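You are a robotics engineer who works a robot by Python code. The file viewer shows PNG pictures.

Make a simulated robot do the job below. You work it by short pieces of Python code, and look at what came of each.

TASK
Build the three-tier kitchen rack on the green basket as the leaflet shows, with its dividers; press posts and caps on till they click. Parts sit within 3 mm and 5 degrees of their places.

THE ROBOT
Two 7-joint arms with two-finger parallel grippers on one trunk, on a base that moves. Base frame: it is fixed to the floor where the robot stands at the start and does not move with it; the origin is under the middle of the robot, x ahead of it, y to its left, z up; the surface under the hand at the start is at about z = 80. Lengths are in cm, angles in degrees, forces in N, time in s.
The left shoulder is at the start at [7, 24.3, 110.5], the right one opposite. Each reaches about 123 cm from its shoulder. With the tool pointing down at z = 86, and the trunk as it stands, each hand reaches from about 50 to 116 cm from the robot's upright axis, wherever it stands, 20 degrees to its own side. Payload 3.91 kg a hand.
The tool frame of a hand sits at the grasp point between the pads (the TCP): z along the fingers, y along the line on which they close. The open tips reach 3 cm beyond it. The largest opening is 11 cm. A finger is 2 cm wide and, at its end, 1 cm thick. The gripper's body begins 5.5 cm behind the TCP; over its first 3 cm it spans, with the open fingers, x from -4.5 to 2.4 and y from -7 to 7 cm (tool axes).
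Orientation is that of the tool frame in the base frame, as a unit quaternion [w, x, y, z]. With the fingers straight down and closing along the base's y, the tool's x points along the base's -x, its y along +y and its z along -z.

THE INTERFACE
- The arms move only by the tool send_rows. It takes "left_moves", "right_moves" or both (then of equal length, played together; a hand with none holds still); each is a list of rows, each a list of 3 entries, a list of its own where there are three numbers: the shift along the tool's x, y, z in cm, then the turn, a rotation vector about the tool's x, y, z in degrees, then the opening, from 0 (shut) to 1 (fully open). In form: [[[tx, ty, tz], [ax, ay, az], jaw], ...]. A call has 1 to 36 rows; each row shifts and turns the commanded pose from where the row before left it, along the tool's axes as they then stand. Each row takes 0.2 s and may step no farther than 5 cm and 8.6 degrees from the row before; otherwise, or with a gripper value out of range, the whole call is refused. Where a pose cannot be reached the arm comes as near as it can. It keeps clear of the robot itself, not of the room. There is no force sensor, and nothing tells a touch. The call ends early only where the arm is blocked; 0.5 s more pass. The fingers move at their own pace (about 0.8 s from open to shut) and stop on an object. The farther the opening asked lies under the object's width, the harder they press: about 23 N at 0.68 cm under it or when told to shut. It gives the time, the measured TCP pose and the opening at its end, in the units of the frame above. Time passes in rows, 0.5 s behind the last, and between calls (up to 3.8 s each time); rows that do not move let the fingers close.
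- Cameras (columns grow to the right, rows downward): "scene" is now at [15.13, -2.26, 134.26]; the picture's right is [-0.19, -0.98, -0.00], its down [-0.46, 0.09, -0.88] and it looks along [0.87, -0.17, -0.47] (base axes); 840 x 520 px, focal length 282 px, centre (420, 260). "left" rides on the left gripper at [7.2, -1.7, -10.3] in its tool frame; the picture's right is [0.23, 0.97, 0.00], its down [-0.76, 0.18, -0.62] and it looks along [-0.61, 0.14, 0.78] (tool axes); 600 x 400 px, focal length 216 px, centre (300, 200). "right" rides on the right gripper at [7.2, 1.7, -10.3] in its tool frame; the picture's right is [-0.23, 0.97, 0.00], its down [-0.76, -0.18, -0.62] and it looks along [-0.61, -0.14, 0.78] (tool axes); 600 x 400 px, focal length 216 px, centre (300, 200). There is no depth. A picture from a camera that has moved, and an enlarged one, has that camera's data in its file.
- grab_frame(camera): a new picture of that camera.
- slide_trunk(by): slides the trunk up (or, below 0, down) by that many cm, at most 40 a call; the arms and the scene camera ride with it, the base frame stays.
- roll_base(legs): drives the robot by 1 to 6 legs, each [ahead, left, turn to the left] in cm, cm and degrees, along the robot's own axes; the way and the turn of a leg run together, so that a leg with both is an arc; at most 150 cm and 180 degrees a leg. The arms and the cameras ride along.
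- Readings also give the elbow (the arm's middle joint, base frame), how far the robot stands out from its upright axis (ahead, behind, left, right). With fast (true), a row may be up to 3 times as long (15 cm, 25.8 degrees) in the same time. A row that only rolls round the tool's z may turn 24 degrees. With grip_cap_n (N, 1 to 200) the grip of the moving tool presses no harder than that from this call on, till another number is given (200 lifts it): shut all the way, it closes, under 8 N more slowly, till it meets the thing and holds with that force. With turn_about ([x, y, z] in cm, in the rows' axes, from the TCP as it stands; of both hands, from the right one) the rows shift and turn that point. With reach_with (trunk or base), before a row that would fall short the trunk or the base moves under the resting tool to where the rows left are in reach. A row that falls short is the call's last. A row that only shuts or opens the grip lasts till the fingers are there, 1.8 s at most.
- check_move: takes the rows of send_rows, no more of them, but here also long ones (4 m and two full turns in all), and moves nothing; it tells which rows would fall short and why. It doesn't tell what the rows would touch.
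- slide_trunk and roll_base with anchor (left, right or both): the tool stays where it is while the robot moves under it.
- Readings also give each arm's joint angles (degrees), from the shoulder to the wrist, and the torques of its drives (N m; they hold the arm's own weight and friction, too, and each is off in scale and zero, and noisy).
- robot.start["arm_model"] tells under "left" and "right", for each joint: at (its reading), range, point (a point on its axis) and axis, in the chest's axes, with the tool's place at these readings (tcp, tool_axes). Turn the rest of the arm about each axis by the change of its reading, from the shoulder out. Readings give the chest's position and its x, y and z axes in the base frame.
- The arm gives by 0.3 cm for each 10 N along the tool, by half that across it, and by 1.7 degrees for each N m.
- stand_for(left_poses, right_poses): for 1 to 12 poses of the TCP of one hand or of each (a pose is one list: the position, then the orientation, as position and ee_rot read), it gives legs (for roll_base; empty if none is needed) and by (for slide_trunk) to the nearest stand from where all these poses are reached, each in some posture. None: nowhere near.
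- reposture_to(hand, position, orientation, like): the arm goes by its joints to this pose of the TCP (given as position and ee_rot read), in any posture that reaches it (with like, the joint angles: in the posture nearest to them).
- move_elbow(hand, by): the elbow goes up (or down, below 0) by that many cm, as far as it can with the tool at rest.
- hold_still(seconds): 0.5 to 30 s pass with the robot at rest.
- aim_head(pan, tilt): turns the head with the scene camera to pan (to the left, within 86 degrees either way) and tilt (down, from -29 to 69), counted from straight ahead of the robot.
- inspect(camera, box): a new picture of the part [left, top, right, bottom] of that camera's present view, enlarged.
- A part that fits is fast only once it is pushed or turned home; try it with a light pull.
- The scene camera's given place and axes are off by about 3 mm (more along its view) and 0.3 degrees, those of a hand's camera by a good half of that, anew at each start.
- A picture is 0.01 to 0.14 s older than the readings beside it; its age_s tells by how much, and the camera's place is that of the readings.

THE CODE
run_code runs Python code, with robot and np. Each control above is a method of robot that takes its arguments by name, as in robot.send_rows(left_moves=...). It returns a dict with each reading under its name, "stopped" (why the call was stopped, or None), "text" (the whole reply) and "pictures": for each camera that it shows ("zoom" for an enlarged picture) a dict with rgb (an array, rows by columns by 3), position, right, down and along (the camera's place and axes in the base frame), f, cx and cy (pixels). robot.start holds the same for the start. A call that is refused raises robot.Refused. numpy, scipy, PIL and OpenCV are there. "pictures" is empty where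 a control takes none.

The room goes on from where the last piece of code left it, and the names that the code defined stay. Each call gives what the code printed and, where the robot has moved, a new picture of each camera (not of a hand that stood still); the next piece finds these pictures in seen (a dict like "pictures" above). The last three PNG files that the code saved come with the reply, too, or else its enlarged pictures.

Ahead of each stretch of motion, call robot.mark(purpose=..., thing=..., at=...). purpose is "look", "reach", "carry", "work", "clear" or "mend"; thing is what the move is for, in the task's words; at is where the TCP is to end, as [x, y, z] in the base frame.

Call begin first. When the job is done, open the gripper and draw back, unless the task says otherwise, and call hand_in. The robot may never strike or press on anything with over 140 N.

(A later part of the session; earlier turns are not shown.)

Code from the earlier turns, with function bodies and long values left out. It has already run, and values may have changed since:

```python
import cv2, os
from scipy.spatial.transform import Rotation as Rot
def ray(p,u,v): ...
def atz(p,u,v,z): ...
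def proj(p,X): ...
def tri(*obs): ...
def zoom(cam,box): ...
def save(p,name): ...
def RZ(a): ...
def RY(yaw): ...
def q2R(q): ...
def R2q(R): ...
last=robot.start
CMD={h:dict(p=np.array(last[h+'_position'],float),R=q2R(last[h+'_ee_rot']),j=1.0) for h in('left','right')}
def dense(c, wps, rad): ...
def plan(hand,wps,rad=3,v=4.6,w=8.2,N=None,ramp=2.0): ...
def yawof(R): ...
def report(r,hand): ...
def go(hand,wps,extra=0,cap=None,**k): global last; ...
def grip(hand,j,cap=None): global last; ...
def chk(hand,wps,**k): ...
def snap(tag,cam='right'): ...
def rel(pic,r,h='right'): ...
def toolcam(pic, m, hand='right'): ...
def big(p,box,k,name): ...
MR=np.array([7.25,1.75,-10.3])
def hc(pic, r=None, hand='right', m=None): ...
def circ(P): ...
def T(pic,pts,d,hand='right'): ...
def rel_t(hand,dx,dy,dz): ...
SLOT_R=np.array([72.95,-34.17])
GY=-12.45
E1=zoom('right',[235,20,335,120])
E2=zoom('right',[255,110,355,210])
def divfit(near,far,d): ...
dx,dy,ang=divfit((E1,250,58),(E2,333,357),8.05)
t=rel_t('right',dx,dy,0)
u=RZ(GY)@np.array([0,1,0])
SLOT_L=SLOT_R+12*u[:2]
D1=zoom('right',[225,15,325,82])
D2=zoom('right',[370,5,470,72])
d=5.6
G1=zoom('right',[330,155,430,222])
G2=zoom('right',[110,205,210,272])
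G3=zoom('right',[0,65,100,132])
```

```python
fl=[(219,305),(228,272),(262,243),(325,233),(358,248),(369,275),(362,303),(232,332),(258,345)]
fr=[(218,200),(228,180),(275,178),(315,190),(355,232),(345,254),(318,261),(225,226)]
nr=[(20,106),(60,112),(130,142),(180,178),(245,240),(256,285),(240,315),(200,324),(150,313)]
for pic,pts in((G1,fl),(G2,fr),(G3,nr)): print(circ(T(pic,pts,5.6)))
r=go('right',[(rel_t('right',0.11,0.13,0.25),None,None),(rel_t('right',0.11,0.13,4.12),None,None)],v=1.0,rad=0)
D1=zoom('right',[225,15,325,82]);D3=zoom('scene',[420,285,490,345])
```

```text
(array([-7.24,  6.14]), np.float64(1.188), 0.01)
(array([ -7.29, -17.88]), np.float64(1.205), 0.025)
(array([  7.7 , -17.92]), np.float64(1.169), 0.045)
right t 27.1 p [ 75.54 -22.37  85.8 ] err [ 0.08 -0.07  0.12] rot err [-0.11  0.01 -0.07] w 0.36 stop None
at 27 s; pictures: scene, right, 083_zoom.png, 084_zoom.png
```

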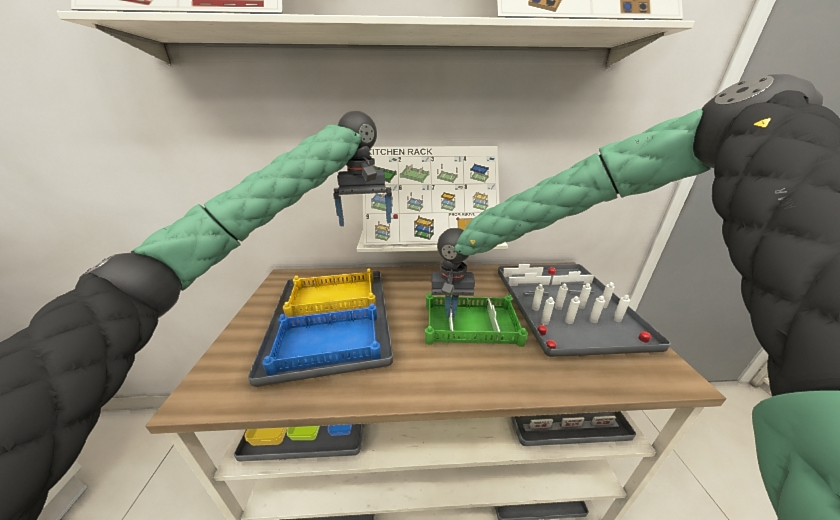

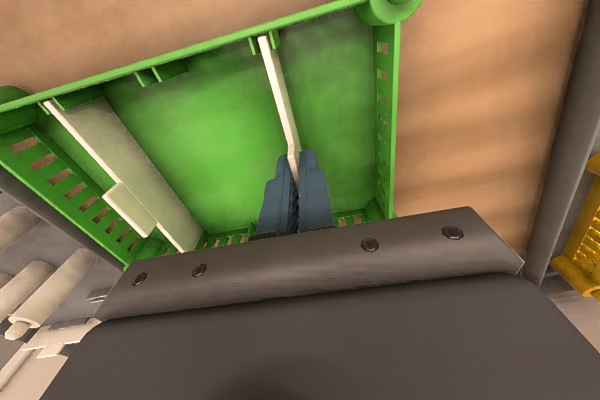

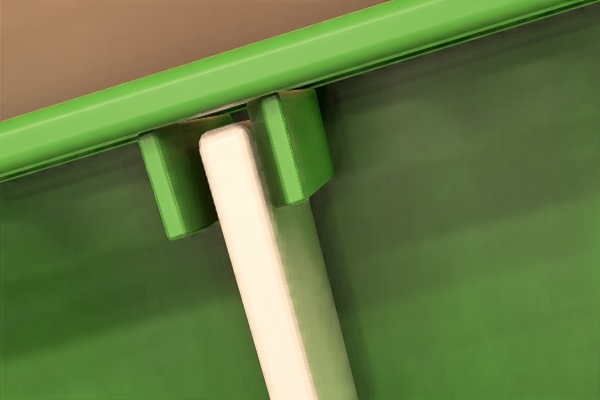

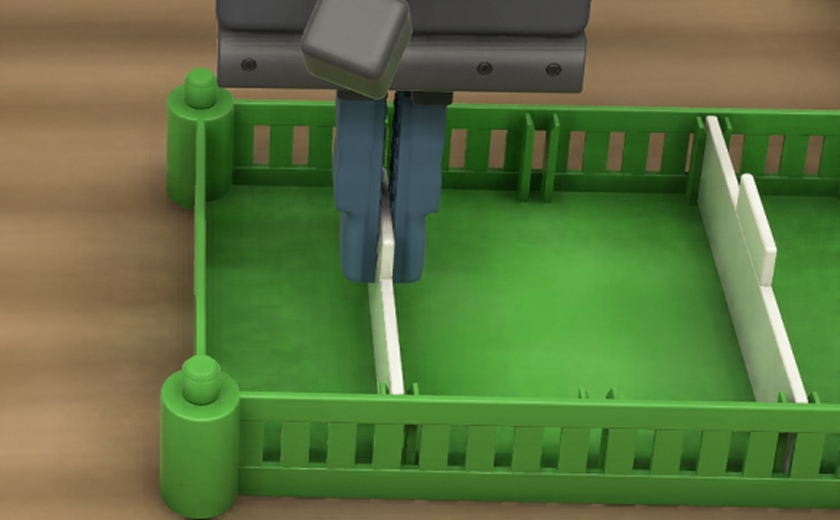

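```python
from scipy import ndimage as ndi
def rect(pic,d,c=(0,0),half=2.5,n=400,hand='right',cam=None):
    cam=cam or toolcam(pic,MR if hand=='right' else ML,hand)
    s=np.linspace(-half,half,n);Y,X=np.meshgrid(s+c[1],-s+c[0])   # right=+y, up=+x (tool)
    uv=proj(cam,np.stack([X,Y,np.full_like(X,d)],-1)).astype(np.float32)-0.5
    return cv2.remap(pic['rgb'],uv[...,0],uv[...,1],cv2.INTER_CUBIC)
def cfit(pic,d,r,c=(0,0),search=0.6,hand='right',arcs=None,dr=0.0,name=None,extra=()):
    half=r+search+0.6;n=500;im=rect(pic,d,c,half,n,hand);k=(n-1)/(2*half)
    g=ndi.gaussian_filter(np.log(im.astype(float)+20),(1.6,1.6,0));gy,gx=np.gradient(g,axis=(0,1))
    th=np.radians(np.arange(0,360,3.) if arcs is None else np.concatenate([np.arange(a,b,2.) for a,b in arcs]))  # 0 = +x (up), 90 = +y (right)
    def score(x,y,rr):
        col=(n-1)/2+k*(y[...,None]+rr*np.sin(th));row=(n-1)/2-k*(x[...,None]+rr*np.cos(th))
        ci=np.clip(np.round(col).astype(int),0,n-1);ri=np.clip(np.round(row).astype(int),0,n-1)
        v=gx[ri,ci]*np.sin(th)[:,None]-gy[ri,ci]*np.cos(th)[:,None]
        return np.sqrt(np.linalg.norm(v,axis=-1)).mean(-1)
    s=np.arange(-search,search+1e-6,0.0125);X,Y=np.meshgrid(s,s);best=None
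    for rr in np.arange(r-dr,r+dr+1e-6,0.01):
        sc=score(X,Y,rr);i=np.unravel_index(sc.argmax(),sc.shape)
        if best is None or sc[i]>best[0]: best=(sc[i],X[i],Y[i],rr)
    _,x,y,rr=best;out=im.copy()
    for a in np.radians(np.arange(0,360,10)):
        cv2.circle(out,(int(round((n-1)/2+k*(y+rr*np.sin(a)))),int(round((n-1)/2-k*(x+rr*np.cos(a))))),1,(255,0,255),-1)
    cv2.drawMarker(out,(int((n-1)/2+k*y),int((n-1)/2-k*x)),(255,0,255),0,10)
    if name: save(out,name)
    return np.array([c[0]+x,c[1]+y]),round(rr,3),out
GC=np.array([74.23,-28.27]);GY=-12.4
def corner(n,C=None,yaw=None):
    C=GC if C is None else C;yaw=GY if yaw is None else yaw
    return C+(RZ(yaw)@np.array([7.5 if n[0]=='F' else -7.5,12 if n[1]=='L' else -12,0]))[:2]
POST={1:(70.1,-48.99),2:(69.21,-56.12),3:(68.3,-63.3),4:(67.4,-70.4),5:(76.54,-49.89),6:(75.67,-57.03),7:(74.8,-64.2),8:(73.9,-71.3)}
PY=-7.8
p=CMD['right']['p']
robot.mark(purpose='clear',thing='divider',at=[p[0],p[1],93])
r=grip('right',0.16)
robot.mark(purpose='reach',thing='post',at=[*POST[1],86.8])
r=go('right',[((p[0],p[1],93),None,.18),((*POST[1],92.8),PY,.42)],rad=[3])
H1=zoom('right',[245,95,345,195]);H2=zoom('scene',[415,280,535,355])
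print(cfit(H1,5.0,1.1,dr=0.12,name='a.png')[:2])
save(H1,'b.png');save(H2,'c.png')
```

```text
right t 28.1 p [ 75.57 -22.41  85.62] err [ 0.11 -0.11 -0.06] rot err [-0.11  0.01  0.05] w 1.74 stop None
right t 31.1 p [ 70.12 -49.12  92.7 ] err [ 0.02 -0.13 -0.1 ] rot err [ 0.22 -0.13  0.12] w 4.63 stop None
(array([-0.14, -0.03]), np.float64(1.1))
at 31 s; pictures: scene, right, a.png, b.png, c.png
```

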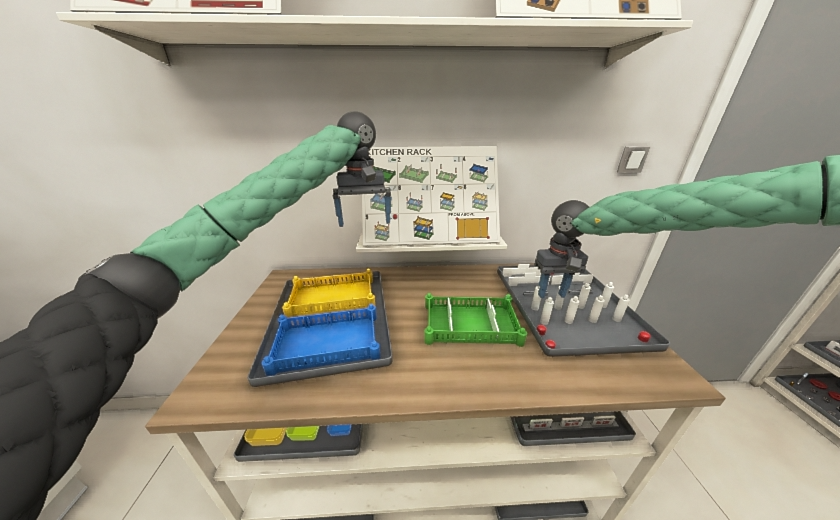

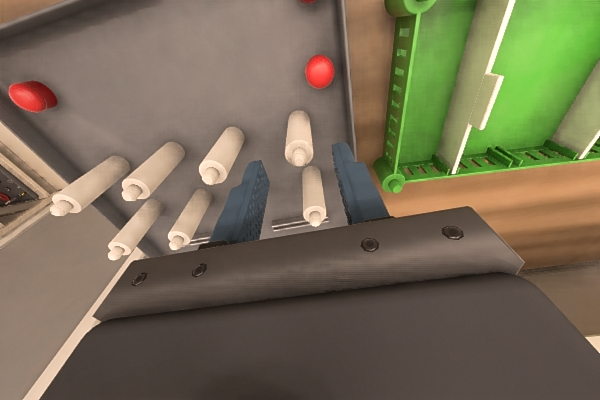

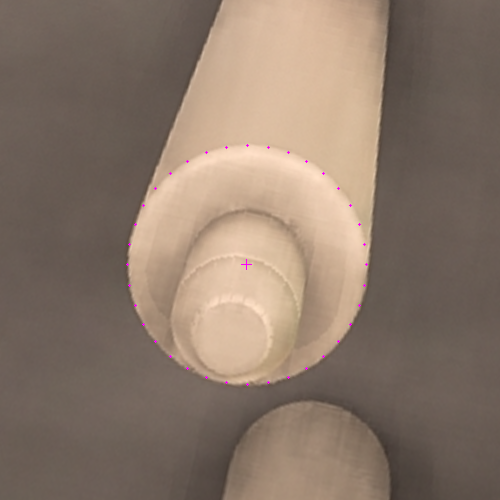

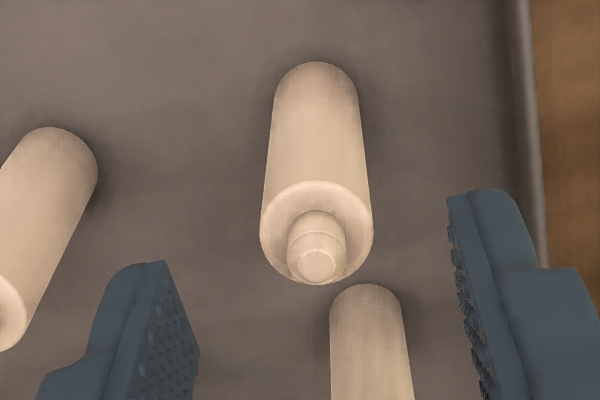

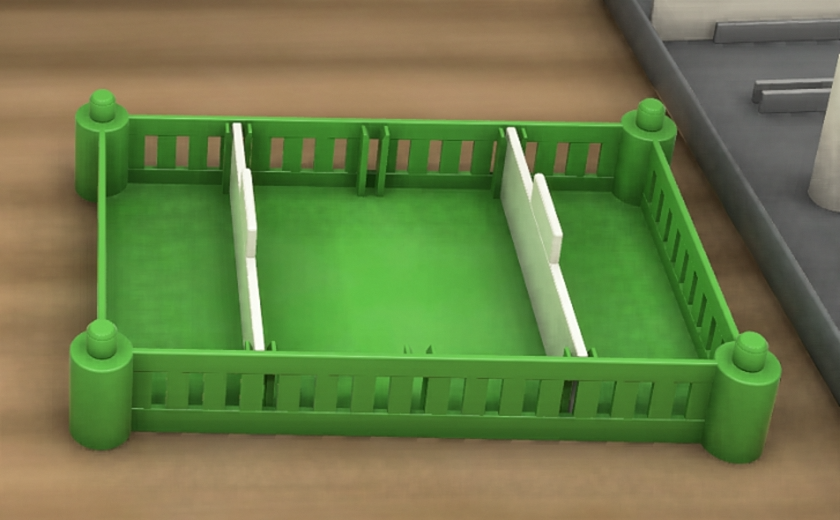

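```python
for d in (12.0,12.3,12.6): print(d,cfit(H1,d,1.1,arcs=[(-80,80)],search=.5,name='a.png')[:2])
for d in (3.6,3.8,4.0): print(d,cfit(H1,d,0.36,search=.35,dr=.05,name='b.png')[:2])
print(cfit(H1,5.0,0.55,c=(-.14,-.03),search=.1,dr=.06,arcs=[(-70,70)],name='c.png')[:2])
```

```text
12.0 (array([-0.02, -0.01]), np.float64(1.1))
12.3 (array([-0.1 , -0.04]), np.float64(1.1))
12.6 (array([-0.17, -0.06]), np.float64(1.1))
3.6 (array([-0.12,  0.  ]), np.float64(0.34))
3.8 (array([-0.22, -0.04]), np.float64(0.35))
4.0 (array([-0.34, -0.05]), np.float64(0.35))
(array([-0.17, -0.03]), np.float64(0.54))
at 31 s; pictures: a.png, b.png, c.png
```

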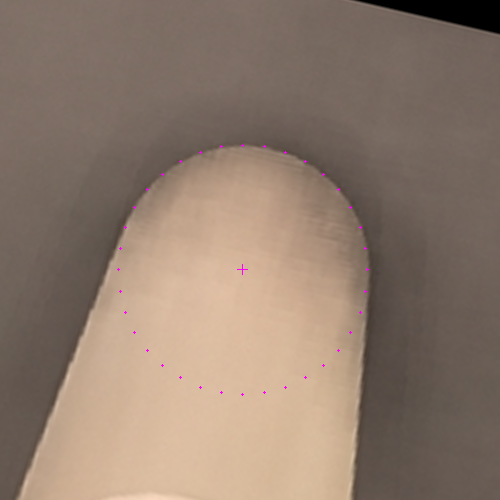

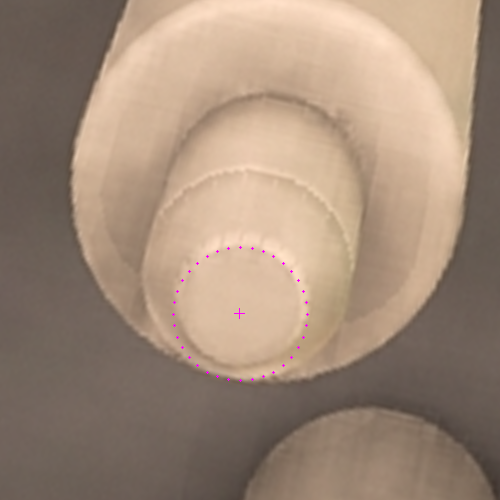

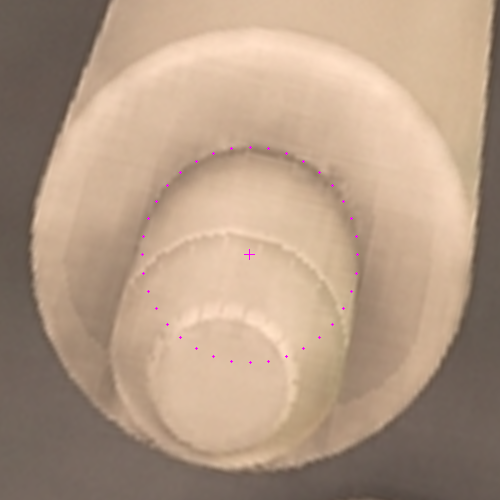

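```python
t=rel_t('right',-0.14,-0.03,0)
r=go('right',[((t[0],t[1],90.5),None,.38),((t[0],t[1],86.8),None,.33)],v=3)
r=grip('right',0)
H3=zoom('right',[245,95,345,215])
c=corner('FL');robot.mark(purpose='carry',thing='post',at=[*c,90.5])
r=go('right',[((t[0],t[1],93.6),None,None),((*c,93.4),None,None)],rad=[2.5])
H4=zoom('right',[245,95,345,215]);H5=zoom('left',[0,0,240,160])
save(H3,'a.png');save(H4,'b.png');save(H5,'c.png')
```

```text
right t 32.5 p [ 70.26 -49.08  86.7 ] err [ 0.03 -0.04 -0.1 ] rot err [ 0.11 -0.12  0.12] w 3.64 stop None
right t 33.3 p [ 70.32 -49.15  86.8 ] err [ 0.09 -0.11  0.  ] rot err [ 0.22 -0.13  0.12] w 2.06 stop None
right t 36.0 p [ 84.23 -18.19  93.23] err [ 0.1  -0.03 -0.17] rot err [0.24 0.1  0.12] w 2.06 stop None
at 36 s; pictures: scene, right, a.png, b.png, c.png
```

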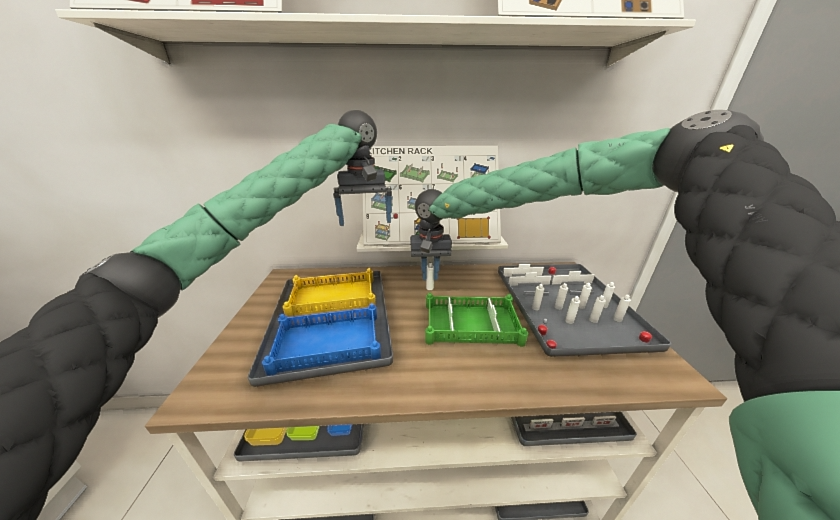

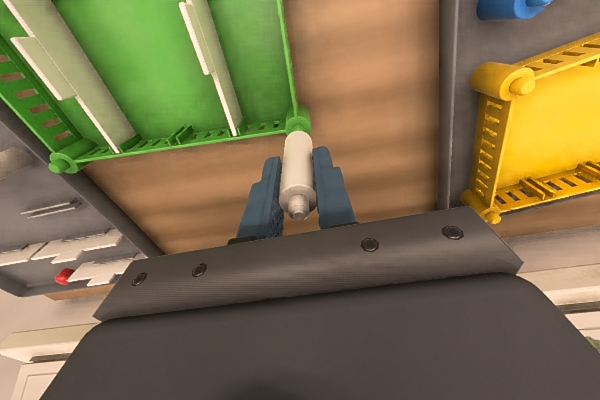

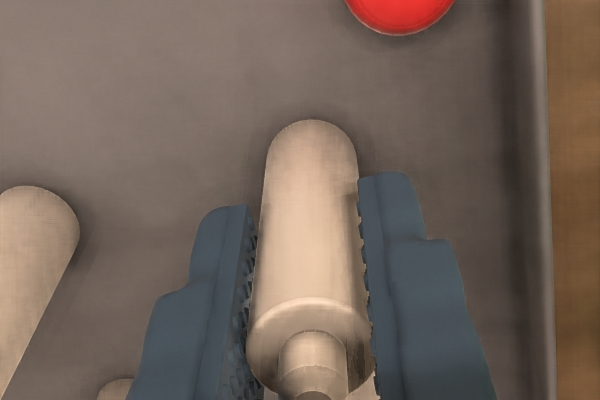

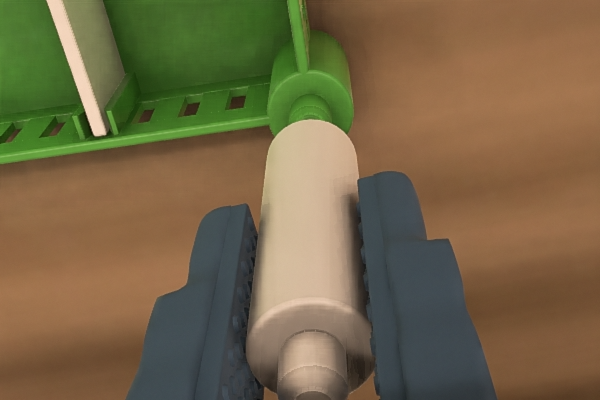

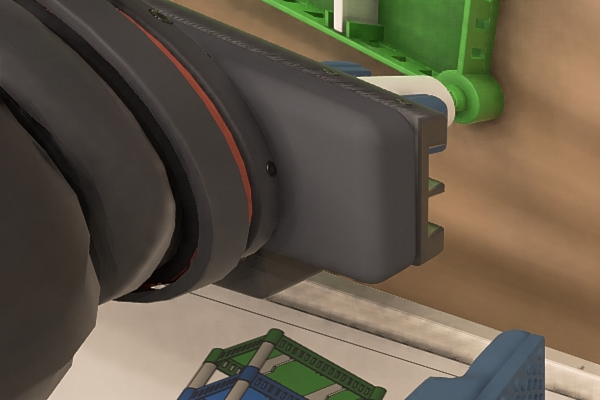

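```python
H6=zoom('left',[70,80,170,147])
print('ledge',[atz(H5,u,v,98.2) for u,v in[(400,295),(600,368)]])
print('bump',atz(H5,262,297,101.7),atz(H5,322,270,98.7))
tcp=np.array(last['right_position']);R=q2R(last['right_ee_rot'])
print(proj(H6,[tcp+R@np.array(x) for x in[(-4.5,2,-5.5),(-4.5,2,-8.5),(-2.4,7,-5.5),(2.4,7,-5.5)]]))
H7=zoom('right',[265,100,330,165])
print('post bottom',cfit(H7,6.5,1.1,arcs=[(-80,80)],search=.4,name='a.png')[:2])
print('post shoulder',cfit(H4,-0.95,1.1,arcs=[(-80,80)],search=.4)[:2])
print('boss',cfit(H7,9.25,1.2,arcs=[(-95,95)],search=.4,name='b.png')[:2])
save(H6,'c.png')
```

```text
ledge [array([ 89.6, -15.2,  98.2]), array([91.01, -6.87, 98.2 ])]
bump [ 89.19 -18.08 101.7 ] [ 89.03 -17.79  98.7 ]
[[ 412.54  177.2 ]
 [ 294.71  236.82]
 [ 733.27  166.05]
 [ 755.28 -159.13]]
post bottom (array([ 0.01, -0.04]), np.float64(1.1))
post shoulder (array([-0.02, -0.01]), np.float64(1.1))
boss (array([ 0.16, -0.04]), np.float64(1.2))
at 36 s; pictures: a.png, b.png, c.png
```

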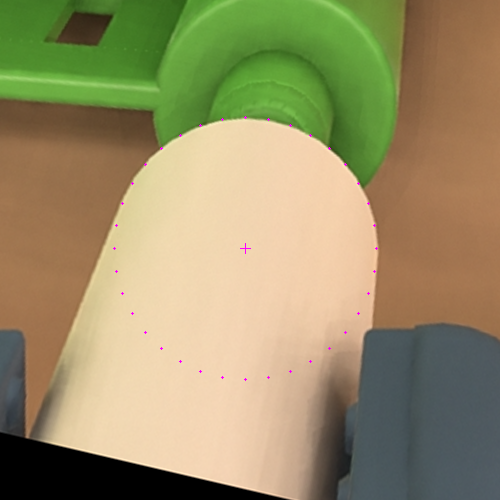

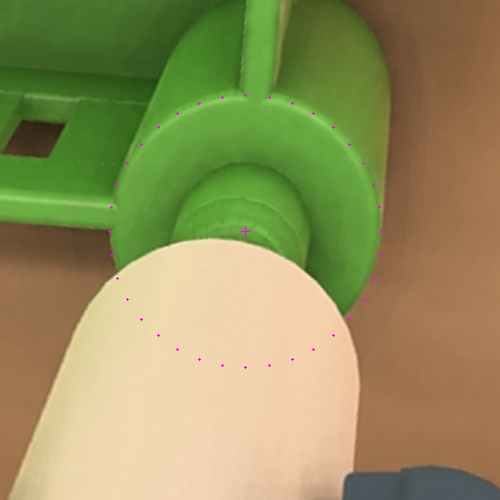

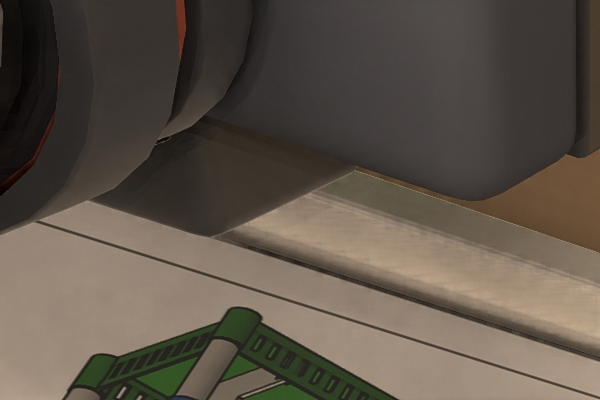

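```python
J1=zoom('right',[0,310,100,377]);J2=zoom('right',[500,255,600,322])
```

```text
at 36 s; pictures: 100_zoom.png, 101_zoom.png
```

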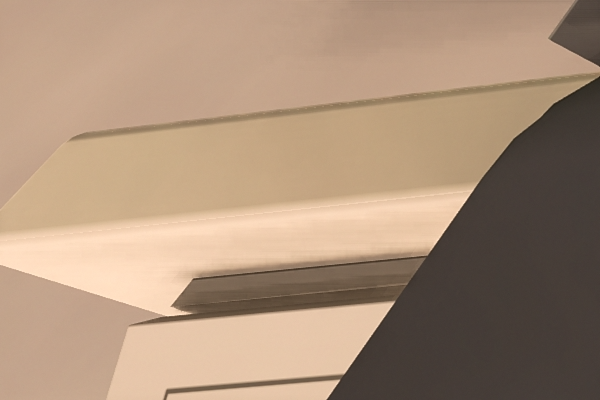

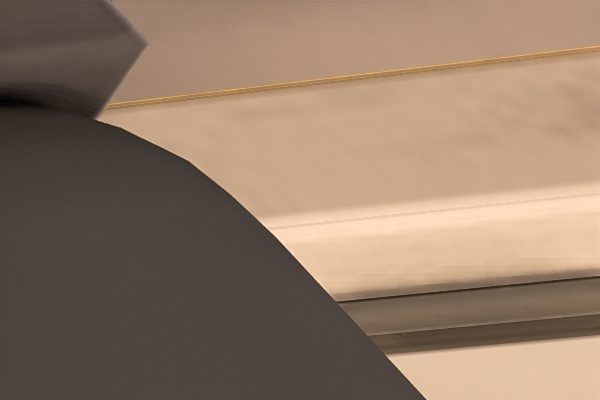

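```python
def plane(pic,a,b):
    o,d1=ray(pic,*a);_,d2=ray(pic,*b);n=np.cross(d1,d2);return o,n/np.linalg.norm(n)
def hit(pl,pic,u,v):
    o,d=ray(pic,u,v);return o+d*((pl[0]-o)@pl[1])/(d@pl[1])
j1,j2=hc(J1),hc(J2)
pl=plane(H6,(360,170),(600,251))
print('bottom edge',[hit(pl,j1,72,137),hit(pl,j1,590,73),hit(pl,j2,120,103),hit(pl,j2,599,47)])
o,d1=ray(j1,72,137);_,d2=ray(j2,599,47);n=np.cross(d1,d2)
print([hit((o,n),H6,u,v) for u,v in[(360,170),(600,251)]])
o,d1=ray(j1,10,237);_,d2=ray(j2,599,188);n=np.cross(d1,d2)
print('top',[hit((o,n),H6,u,v) for u,v in[(335,186),(600,282)]],atz(j1,0,240,98.2))
print(tcp, [atz(H6,215,237,z) for z in (101,102,103)])
```

```text
bottom edge [array([ 86.55, -42.69,  96.92]), array([ 87.66, -35.  ,  96.83]), array([91.47, -7.91, 96.69]), array([92.  , -4.14, 96.68])]
[array([ 89.9 , -18.96,  96.77]), array([ 90.47, -14.94,  96.74])]
top [array([ 89.73, -18.6 ,  98.04]), array([ 90.51, -14.43,  97.93])] [ 86.41 -41.68  98.2 ]
[ 84.23 -18.19  93.23] [array([ 89.62, -18.57, 101.  ]), array([ 89.1 , -17.78, 102.  ]), array([ 88.58, -17.  , 103.  ])]
at 36 s; pictures: none, as the robot has not moved
```

```python
print(last['right_joint torques'])
r=go('right',[(rel_t('right',0.15,0,0.9),None,None),(rel_t('right',0.15,0,2.85),None,None)],v=0.8,rad=0)
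print(r['right_joint torques'])
K1=zoom('right',[245,95,345,215]);K2=zoom('scene',[405,260,465,320]);K3=zoom('left',[130,0,230,67])
```

```text
[50.29, 5.99, 11.77, -6.23, -0.42, 0.16, -0.48]
right t 37.6 p [ 83.94 -18.18  90.46] err [-0.04 -0.04 -0.09] rot err [ 0.23 -0.02  0.12] w 2.06 stop None
[50.57, 7.26, 10.92, -6.34, -0.51, 0.28, -0.58]
at 38 s; pictures: scene, right, 103_zoom.png, 104_zoom.png, 105_zoom.png
```

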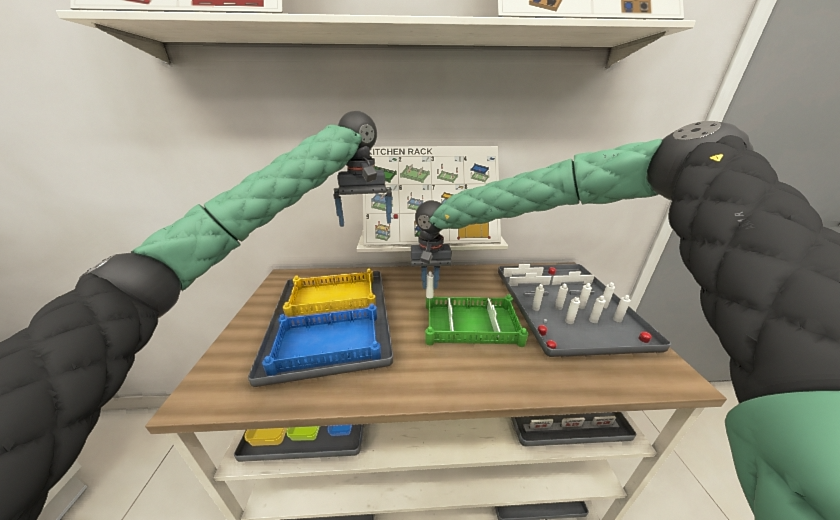

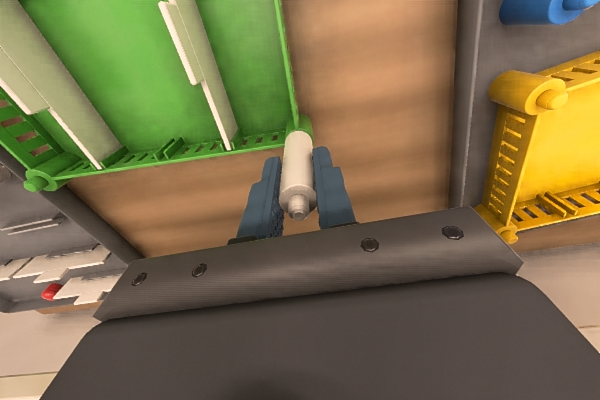

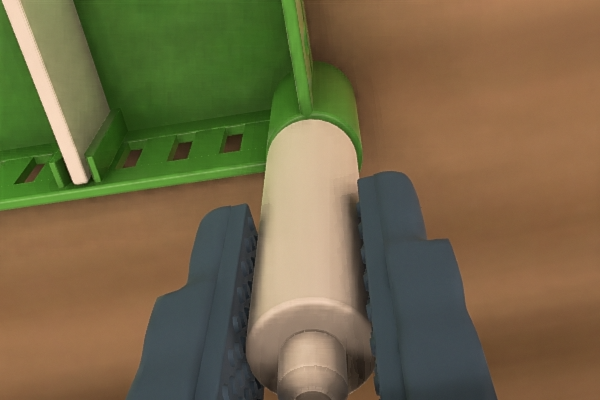

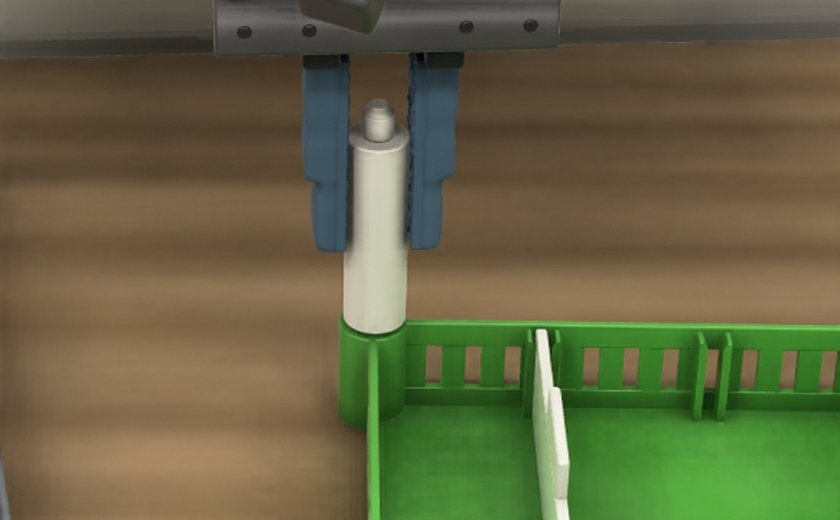

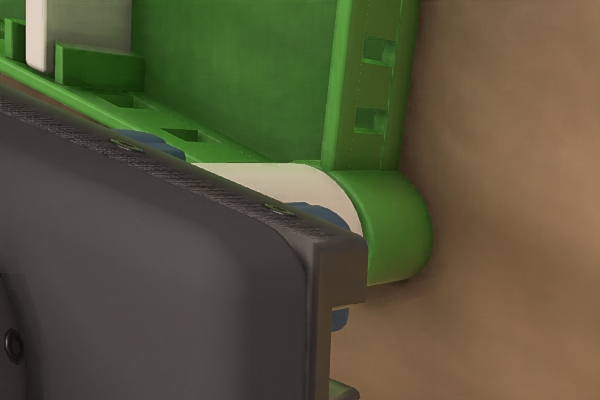

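```python
t0=last['right_joint torques'][0]
def Fz(hand='right',t=None):
    t=t0 if t is None else t
    return round((t-last[hand+'_joint torques'][0])/((last[hand+'_position'][0]-7)/100),1)
robot.mark(purpose='work',thing='post',at=list(rel_t('right',0,0,0.3)))
r=go('right',[(rel_t('right',0,0,0.8),None,None)],v=0.5,rad=0)
print(r['right_joint torques'],Fz())
K4=zoom('right',[245,95,345,215]);K5=zoom('scene',[405,260,465,320])
```

```text
right t 38.2 p [ 83.85 -18.17  90.32] err [-0.13 -0.03  0.57] rot err [ 0.11 -0.12  0.12] w 2.06 stop None
[48.68, 6.28, 9.72, -3.8, -0.37, 0.64, -0.2] 2.5
at 38 s; pictures: scene, 108_zoom.png, 109_zoom.png
```

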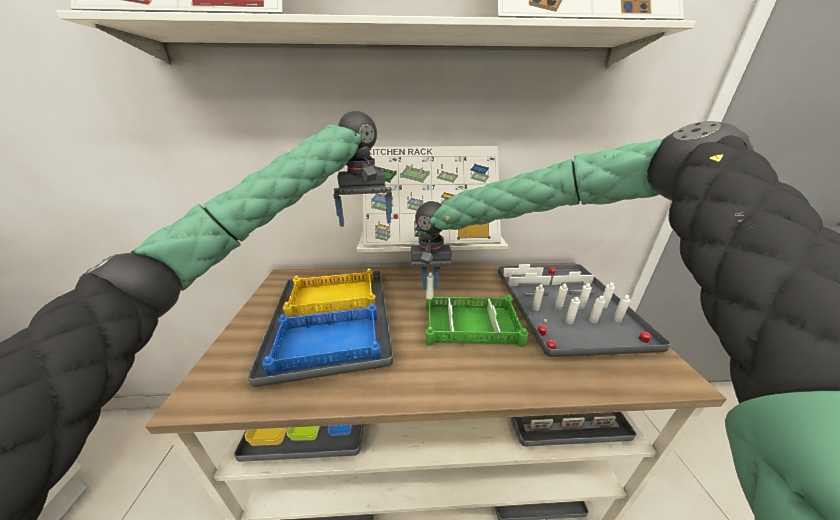

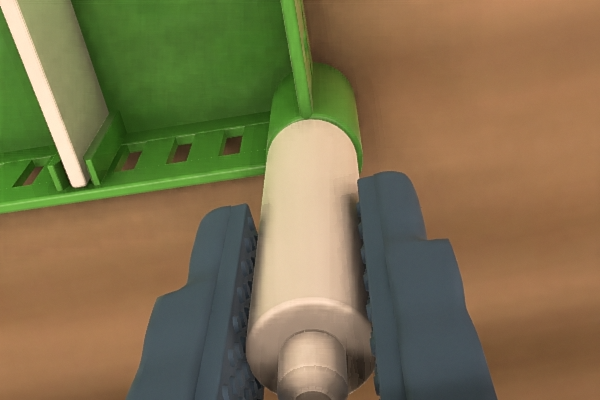

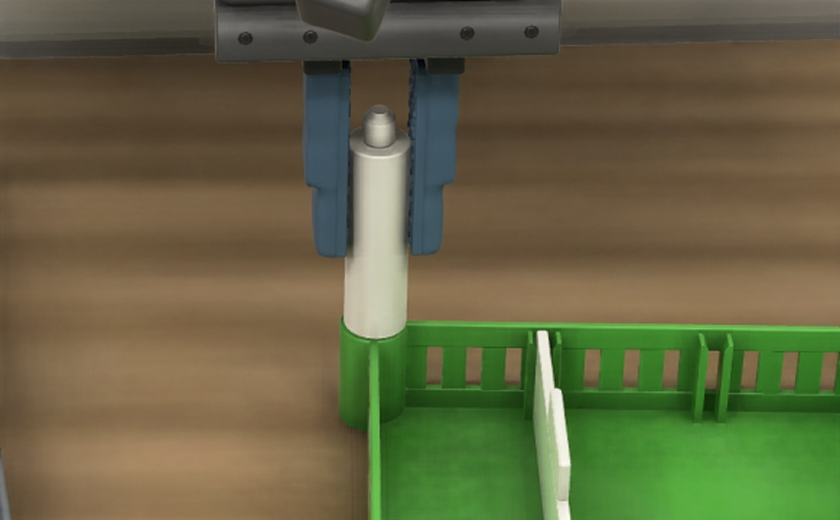

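```python
AM=robot.start['arm_model']
def fk(hand,q):
    m=AM[hand];Tm=np.eye(4);pts=[];axs=[]
    for i in range(7):
        a=np.array(m['axis'][i]);a/=np.linalg.norm(a);p=np.array(m['point'][i])
        pts.append(Tm[:3,:3]@p+Tm[:3,3]);axs.append(Tm[:3,:3]@a)
        Ri=Rot.from_rotvec(a*np.radians(q[i]-m['at'][i])).as_matrix();Ti=np.eye(4);Ti[:3,:3]=Ri;Ti[:3,3]=p-Ri@p;Tm=Tm@Ti
    return Tm[:3,:3]@np.array(m['tcp'])+Tm[:3,3],np.array(pts),np.array(axs)
def jac(hand,r):
    t,P,A=fk(hand,r[hand+'_joint angles']);return np.cross(A,t-P)/100
Jm=jac('right',last);print(Jm)
dt=np.array(last['right_joint torques'])-np.array([50.57,7.26,10.92,-6.34,-0.51,0.28,-0.58]);print(dt,np.linalg.lstsq(Jm,dt,rcond=None)[0])
print(last['text'])
big(K2,(320,290,440,360),7,'a.png');big(K5,(320,290,440,360),7,'b.png')
```

```text
[[ 0.18  0.    0.76]
 [-0.06  0.61 -0.03]
 [ 0.08  0.41  0.47]
 [-0.47  0.27 -0.18]
 [-0.14  0.11 -0.  ]
 [-0.12 -0.15 -0.  ]
 [-0.    0.   -0.  ]]
[-1.89 -0.98 -1.2   2.54  0.14  0.36  0.38] [-5.25 -1.51 -1.01]
clock: 38.2
left_position: [86.55, -1.09, 111.08]
left_ee_rot: [-0.001, -0.001, 1.0, 0.002]
left_gripper_width: 11.0
left_joint angles: [87.1, 16.7, -62.2, 80.0, 81.3, -115.7, 60.6]
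left_joint torques: [53.18, -2.18, 18.54, 3.32, 0.02, 0.13, 0.33]
left_elbow: [59.8, 36.56, 109.73]
right_position: [83.85, -18.17, 90.32]
right_ee_rot: [0.001, 0.067, 0.998, 0.001]
right_gripper_width: 2.06
right_joint angles: [-65.4, 146.0, 54.0, 94.9, -70.8, 67.4, -121.5]
right_joint torques: [48.68, 6.28, 9.72, -3.8, -0.37, 0.64, -0.2]
right_elbow: [50.19, -52.13, 128.01]
right hand out of reach, approached as far as the arm can: row 3 (row 3: joint 1, 2 at its end (1 is at the shoulder); short by 0.4 cm and 0.0 degrees)
right joints allow a turn about the tool's z of: [290.0, -50.0]
trunk travel left (down, up): [-55.0, 39.0]
robot x, y, heading: [-0.14, -0.39, -0.1]
stands out: [92.8, 27.0, 46.2, 62.1]
chest position: [1.08, -0.09, 110.37]
chest axes: [[0.9999, 0.0, -0.0113], [0.0, 1.0, 0.0013], [0.0113, -0.0013, 0.9999]]
head pan, tilt: [-10.9, 27.4]
at 38 s; pictures: a.png, b.png
```

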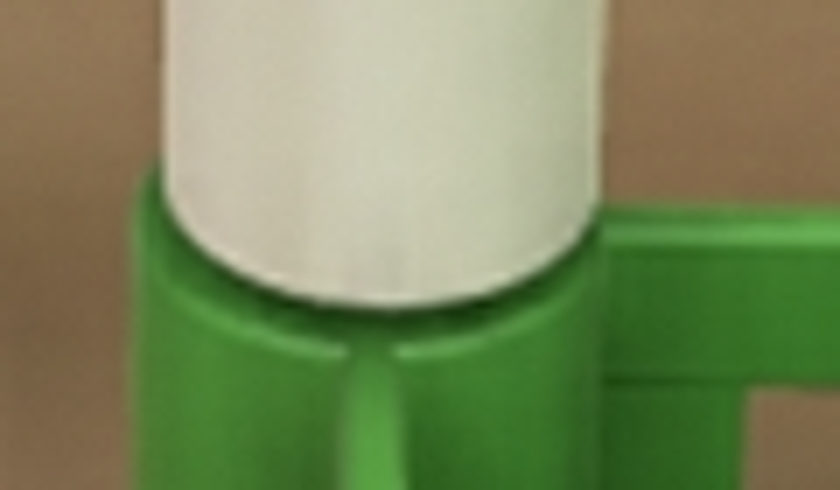

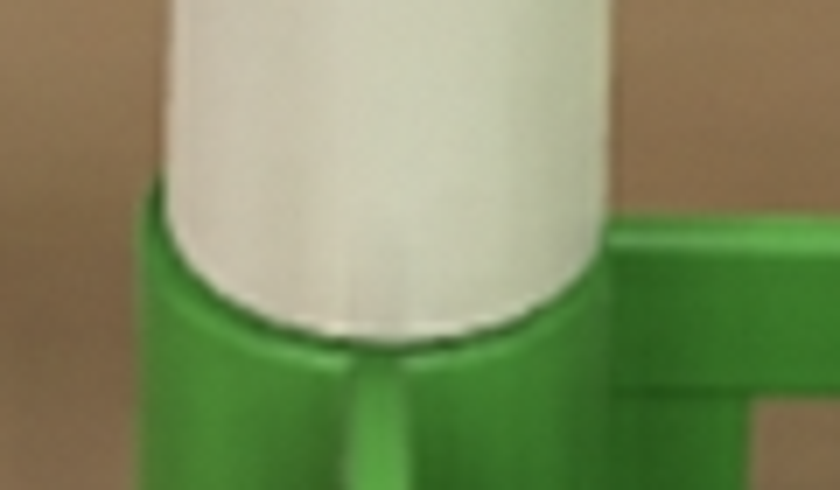

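```python
def report(r,hand):
    p=np.array(r[hand+'_position']);R=q2R(r[hand+'_ee_rot'])
    print(hand,'t',r['clock'],'p',p,'err',p-CMD[hand]['p'],'rot',np.degrees(Rot.from_matrix(R@CMD[hand]['R'].T).as_rotvec()),'w',r[hand+'_gripper_width'],'q',np.round(r[hand+'_joint angles']).astype(int).tolist(),'tq',r[hand+'_joint torques'][:4],'stop',r['stopped'])
    for l in r['text'].split('\n'):
        if any(k in l for k in('reach','short','block','moved','rose','sank')): print('  !!',l)
robot.mark(purpose='work',thing='post',at=[83.95,-18.15,90.3])
last=robot.move_elbow(hand='right',by=-14);report(last,'right');print(last['text'])
K6=zoom('scene',[405,260,465,320])
```

```text
right t 38.7 p [ 83.85 -18.17  90.32] err [-0.13 -0.03  0.57] rot [ 0.11 -0.12  0.12] w 2.06 q [-65, 146, 54, 95, -71, 68, -122] tq [45.56, 5.49, 10.48, -4.52] stop None
  !! right hand out of reach, approached as far as the arm can: row 1
clock: 38.7
left_position: [86.58, -1.09, 111.04]
left_ee_rot: [-0.001, -0.001, 1.0, 0.002]
left_gripper_width: 11.0
left_joint angles: [87.1, 16.7, -62.2, 79.9, 81.3, -115.7, 60.5]
left_joint torques: [54.4, -2.03, 18.55, 3.56, 0.07, 0.04, 0.39]
left_elbow: [59.8, 36.56, 109.73]
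right_position: [83.85, -18.17, 90.32]
right_ee_rot: [0.001, 0.067, 0.998, 0.001]
right_gripper_width: 2.06
right_joint angles: [-65.4, 146.0, 54.0, 94.9, -70.7, 67.5, -121.6]
right_joint torques: [45.56, 5.49, 10.48, -4.52, -0.4, 0.46, -0.39]
right_elbow: [50.32, -52.27, 127.82]
right hand out of reach, approached as far as the arm can: row 1
trunk travel left (down, up): [-55.0, 39.0]
robot x, y, heading: [-0.14, -0.39, -0.1]
stands out: [92.9, 27.0, 46.2, 62.1]
chest position: [1.08, -0.08, 110.36]
chest axes: [[0.9999, 0.0, -0.0113], [0.0, 1.0, 0.0013], [0.0113, -0.0013, 0.9999]]
head pan, tilt: [-10.9, 27.4]
at 39 s; pictures: scene, 112_zoom.png
```

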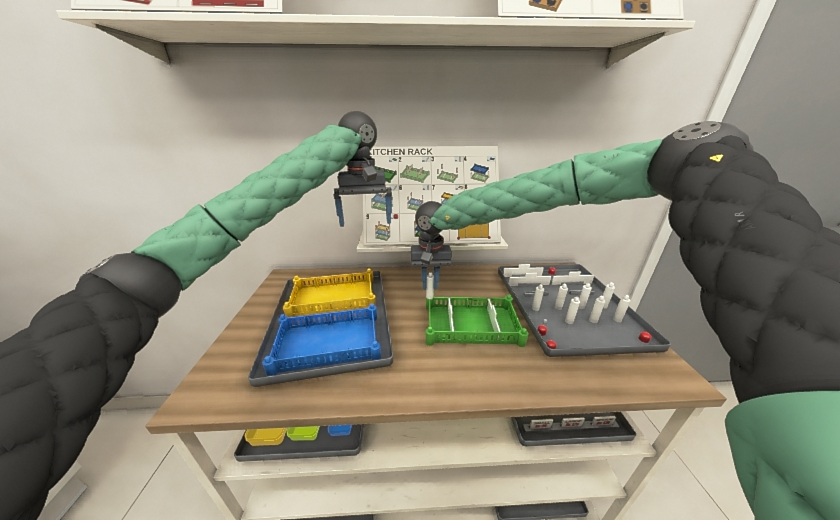

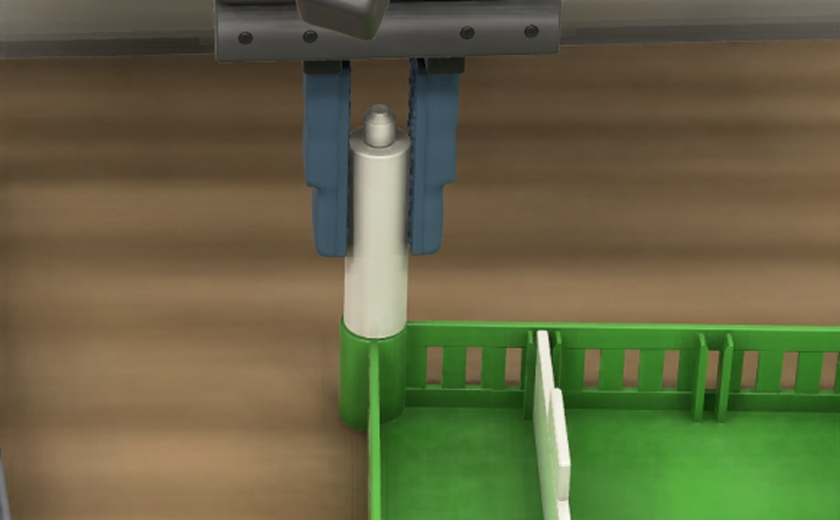

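```python
def fkR(hand,q):
    m=AM[hand];Tm=np.eye(4)
    for i in range(7):
        a=np.array(m['axis'][i]);a/=np.linalg.norm(a);p=np.array(m['point'][i])
        Ri=Rot.from_rotvec(a*np.radians(q[i]-m['at'][i])).as_matrix();Ti=np.eye(4);Ti[:3,:3]=Ri;Ti[:3,3]=p-Ri@p;Tm=Tm@Ti
    return Tm[:3,:3]@np.array(m['tcp'])+Tm[:3,3],Tm[:3,:3]@np.array(m['tool_axes']).T
from scipy.optimize import minimize
def margin(hand,p,yaw,dz=0,q0=None,dxy=(0,0)):
    Cp=np.array(last['chest position'])+[dxy[0],dxy[1],dz];CR=np.array(last['chest axes']).T
    pc=CR.T@(np.array(p)-Cp);Rc=CR.T@RY(yaw);rg=np.array(AM[hand]['range'])
    q0=np.array(last[hand+'_joint angles'] if q0 is None else q0,float)
    def eq(x):
        t,R=fkR(hand,x[:7]);return np.r_[t-pc,20*Rot.from_matrix(R@Rc.T).as_rotvec()]
    s=minimize(lambda x:-x[7],np.r_[q0,0],constraints=[dict(type='eq',fun=eq),dict(type='ineq',fun=lambda x:np.r_[x[:7]-rg[:,0]-x[7],rg[:,1]-x[:7]-x[7]])],method='SLSQP',options=dict(maxiter=200))
    return round(s.x[7],1),np.round(s.x[:7]).astype(int).tolist(),round(float(np.abs(eq(s.x)).max()),2)
for dz in (0,-6,-10,-14):
    print(dz)
    for p,y in [((84,-18.2,89.3),-8),((69.5,-15,89.3),-8),((79,-41.6,89.3),-8),((95,-55.7,85.7),-98),((95,-67,83.5),-8),((61,-44.5,83.5),-98),((84,-18.2,112),-8),((69.5,-15,112),-8)]:
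        print('  ',p,margin('right',p,y,dz))
    for p,y in [((66,12,85),-10),((67,-27,97),-12),((67,-27,110),-12)]: print('   L',p,margin('left',p,y,dz))
```

```text
0
   (84, -18.2, 89.3) (np.float64(-0.1), [-66, 147, 52, 93, -70, 66, -123], 0.0)
   (69.5, -15, 89.3) (np.float64(4.6), [-61, 142, 52, 114, -76, 63, -107], 0.0)
   (79, -41.6, 89.3) (np.float64(13.7), [-52, 133, 32, 98, -66, 60, -140], 0.0)
   (95, -55.7, 85.7) (np.float64(0.9), [-65, 146, 22, 60, -39, 61, -83], 0.0)
   (95, -67, 83.5) (np.float64(-8.1), [-74, 139, 34, 48, -47, 68, -180], 0.0)
   (61, -44.5, 83.5) (np.float64(23.6), [-42, 116, 22, 120, -84, 60, -39], 0.0)
   (84, -18.2, 112) (np.float64(3.5), [-63, 144, 71, 88, -68, 89, -124], 0.0)
   (69.5, -15, 112) (np.float64(9.3), [-57, 138, 71, 109, -66, 86, -110], 0.0)
   L (66, 12, 85) (np.float64(26.7), [84, 43, -90, 117, 84, -88, 64], 0.0)
   L (67, -27, 97) (np.float64(24.9), [96, 2, -90, 89, 96, -90, 75], 0.0)
   L (67, -27, 110) (np.float64(24.4), [109, 1, -91, 86, 108, -91, 72], 0.0)
-6
   (84, -18.2, 89.3) (np.float64(1.5), [-64, 145, 57, 93, -69, 72, -123], 0.0)
   (69.5, -15, 89.3) (np.float64(6.5), [-59, 140, 56, 114, -73, 69, -108], 0.0)
   (79, -41.6, 89.3) (np.float64(16.1), [-50, 131, 36, 98, -66, 67, -140], 0.0)
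   (95, -55.7, 85.7) (np.float64(3.6), [-62, 143, 27, 61, -45, 67, -80], 0.0)
   (95, -67, 83.5) (np.float64(-5.8), [-72, 137, 41, 49, -55, 73, -178], 0.0)
   (61, -44.5, 83.5) (np.float64(22.9), [-39, 112, 28, 121, -82, 69, -40], 0.0)
   (84, -18.2, 112) (np.float64(3.1), [-63, 144, 78, 85, -69, 96, -124], 0.0)
   (69.5, -15, 112) (np.float64(9.2), [-57, 138, 77, 106, -64, 93, -110], 0.0)
   L (66, 12, 85) (np.float64(26.2), [91, 43, -92, 118, 90, -89, 64], 0.0)
   L (67, -27, 97) (np.float64(24.8), [102, 2, -91, 88, 101, -90, 74], 0.0)
   L (67, -27, 110) (np.float64(24.0), [115, 1, -93, 83, 114, -91, 70], 0.0)
-10
   (84, -18.2, 89.3) (np.float64(2.4), [-64, 145, 60, 92, -69, 76, -123], 0.0)
   (69.5, -15, 89.3) (np.float64(7.6), [-58, 139, 60, 113, -71, 73, -108], 0.0)
   (79, -41.6, 89.3) (np.float64(17.3), [-49, 130, 40, 97, -66, 72, -140], 0.0)
   (95, -55.7, 85.7) (np.float64(5.0), [-61, 142, 31, 61, -49, 71, -79], 0.0)
   (95, -67, 83.5) (np.float64(-4.7), [-71, 136, 46, 49, -59, 78, -177], 0.0)
   (61, -44.5, 83.5) (np.float64(22.9), [-36, 112, 29, 121, -79, 73, -41], 0.0)
   (84, -18.2, 112) (np.float64(2.5), [-64, 145, 83, 83, -70, 101, -124], 0.0)
   (69.5, -15, 112) (np.float64(8.7), [-57, 138, 82, 104, -63, 97, -110], 0.0)
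   L (66, 12, 85) (np.float64(26.4), [97, 43, -94, 118, 95, -89, 64], 0.0)
   L (67, -27, 97) (np.float64(24.6), [106, 2, -91, 87, 105, -90, 73], 0.0)
   L (67, -27, 110) (np.float64(23.5), [119, 1, -94, 81, 119, -91, 68], 0.0)
-14
   (84, -18.2, 89.3) (np.float64(3.0), [-63, 144, 63, 91, -68, 80, -123], 0.0)
   (69.5, -15, 89.3) (np.float64(8.4), [-58, 139, 63, 112, -69, 77, -109], 0.0)
   (79, -41.6, 89.3) (np.float64(18.2), [-48, 129, 43, 96, -66, 76, -140], 0.0)
   (95, -55.7, 85.7) (np.float64(6.2), [-60, 141, 35, 60, -51, 75, -78], 0.0)
   (95, -67, 83.5) (np.float64(-4.0), [-70, 135, 51, 48, -63, 82, -176], 0.0)
   (61, -44.5, 83.5) (np.float64(23.3), [-33, 111, 31, 121, -77, 77, -41], 0.0)
   (84, -18.2, 112) (np.float64(1.4), [-65, 146, 88, 80, -71, 106, -124], 0.0)
   (69.5, -15, 112) (np.float64(7.9), [-58, 139, 86, 101, -63, 102, -110], 0.0)
   L (66, 12, 85) (np.float64(26.9), [103, 43, -96, 117, 99, -88, 63], 0.0)
   L (67, -27, 97) (np.float64(24.4), [110, 1, -92, 86, 109, -91, 72], 0.0)
   L (67, -27, 110) (np.float64(22.9), [123, 0, -95, 78, 123, -92, 65], 0.0)
at 39 s; pictures: none, as the robot has not moved
```

```python
last=robot.slide_trunk(by=-8,anchor='right');report(last,'right');print(last['text'])
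K6=zoom('scene',[405,245,465,305]);K7=zoom('right',[245,95,345,215])
```

```text
right t 40.5 p [ 83.88 -18.19  90.32] err [-0.1  -0.05  0.57] rot [0.12 0.11 0.23] w 2.06 q [-61, 146, 56, 94, -67, 73, -123] tq [45.38, 7.84, 12.21, -4.56] stop None
clock: 40.5
left_position: [86.41, -1.25, 103.11]
left_ee_rot: [-0.001, -0.001, 1.0, 0.002]
left_gripper_width: 11.0
left_joint angles: [87.1, 16.6, -62.3, 79.9, 81.3, -115.6, 60.5]
left_joint torques: [53.61, -1.41, 18.09, 3.83, -0.04, 0.13, 0.36]
left_elbow: [59.52, 36.66, 101.42]
right_position: [83.88, -18.19, 90.32]
right_ee_rot: [-0.001, 0.066, 0.998, 0.001]
right_gripper_width: 2.06
right_joint angles: [-60.9, 145.6, 56.0, 94.2, -67.1, 72.8, -123.1]
right_joint torques: [45.38, 7.84, 12.21, -4.56, -0.51, -0.16, -0.43]
right_elbow: [48.54, -52.25, 123.85]
trunk travel left (down, up): [-47.0, 47.0]
robot x, y, heading: [-0.14, -0.39, -0.1]
stands out: [92.8, 27.0, 46.1, 62.4]
chest position: [1.08, -0.21, 102.62]
chest axes: [[0.9999, 0.0, -0.0112], [0.0, 1.0, 0.0014], [0.0112, -0.0014, 0.9999]]
head pan, tilt: [-10.9, 27.4]
at 40 s; pictures: scene, left, 115_zoom.png, 116_zoom.png
```

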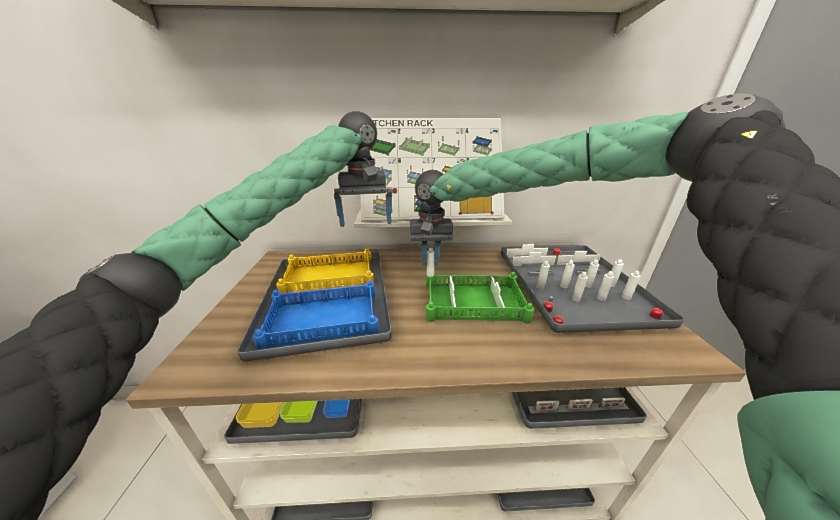

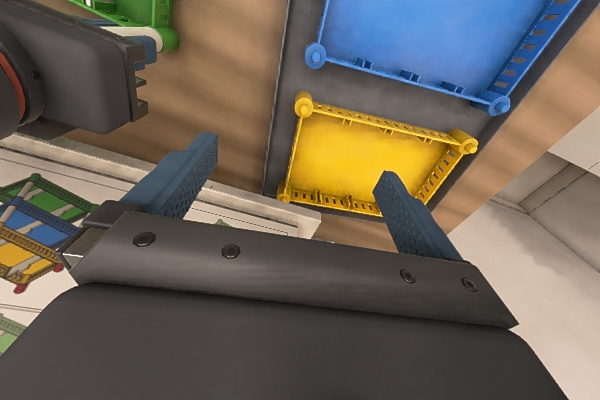

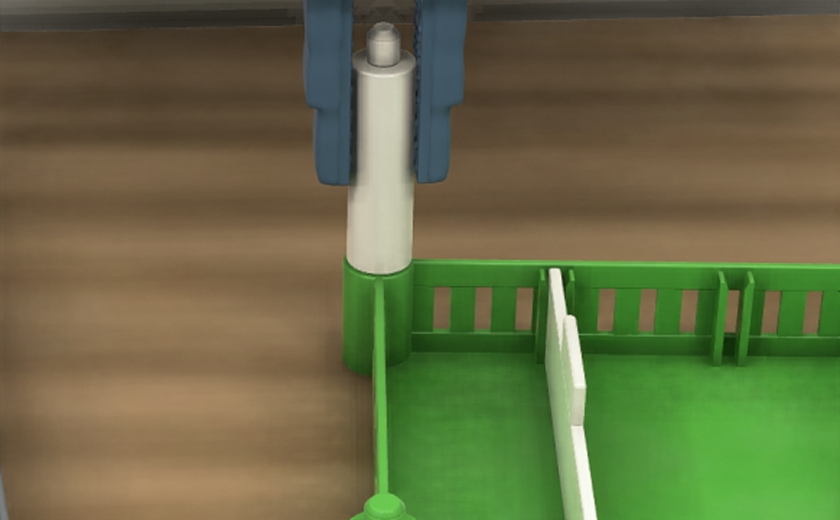

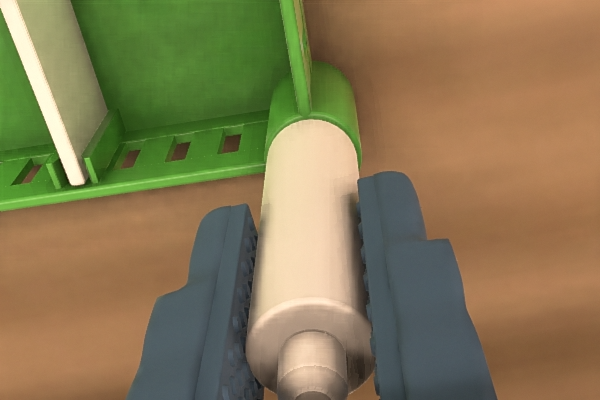

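```python
CMD['right']['p']=np.array([83.93,-18.17,90.2])
CMD['left']['p']=np.array(last['left_position'])
t0=50.5
r=go('right',[(rel_t('right',0,0,0.7),None,None)],v=0.5,rad=0);print(Fz())
K8=zoom('scene',[405,245,465,305]);K9=zoom('right',[245,95,345,215])
big(K6,(320,230,440,300),7,'a.png');big(K8,(320,230,440,300),7,'b.png');save(K9,'c.png')
```

```text
right t 41.5 p [ 83.88 -18.18  90.32] err [-0.05 -0.01  0.82] rot [0.01 0.11 0.23] w 2.06 q [-61, 146, 56, 94, -67, 73, -123] tq [35.65, 9.1, 5.2, -4.39] stop None
19.3
at 42 s; pictures: scene, a.png, b.png, c.png
```

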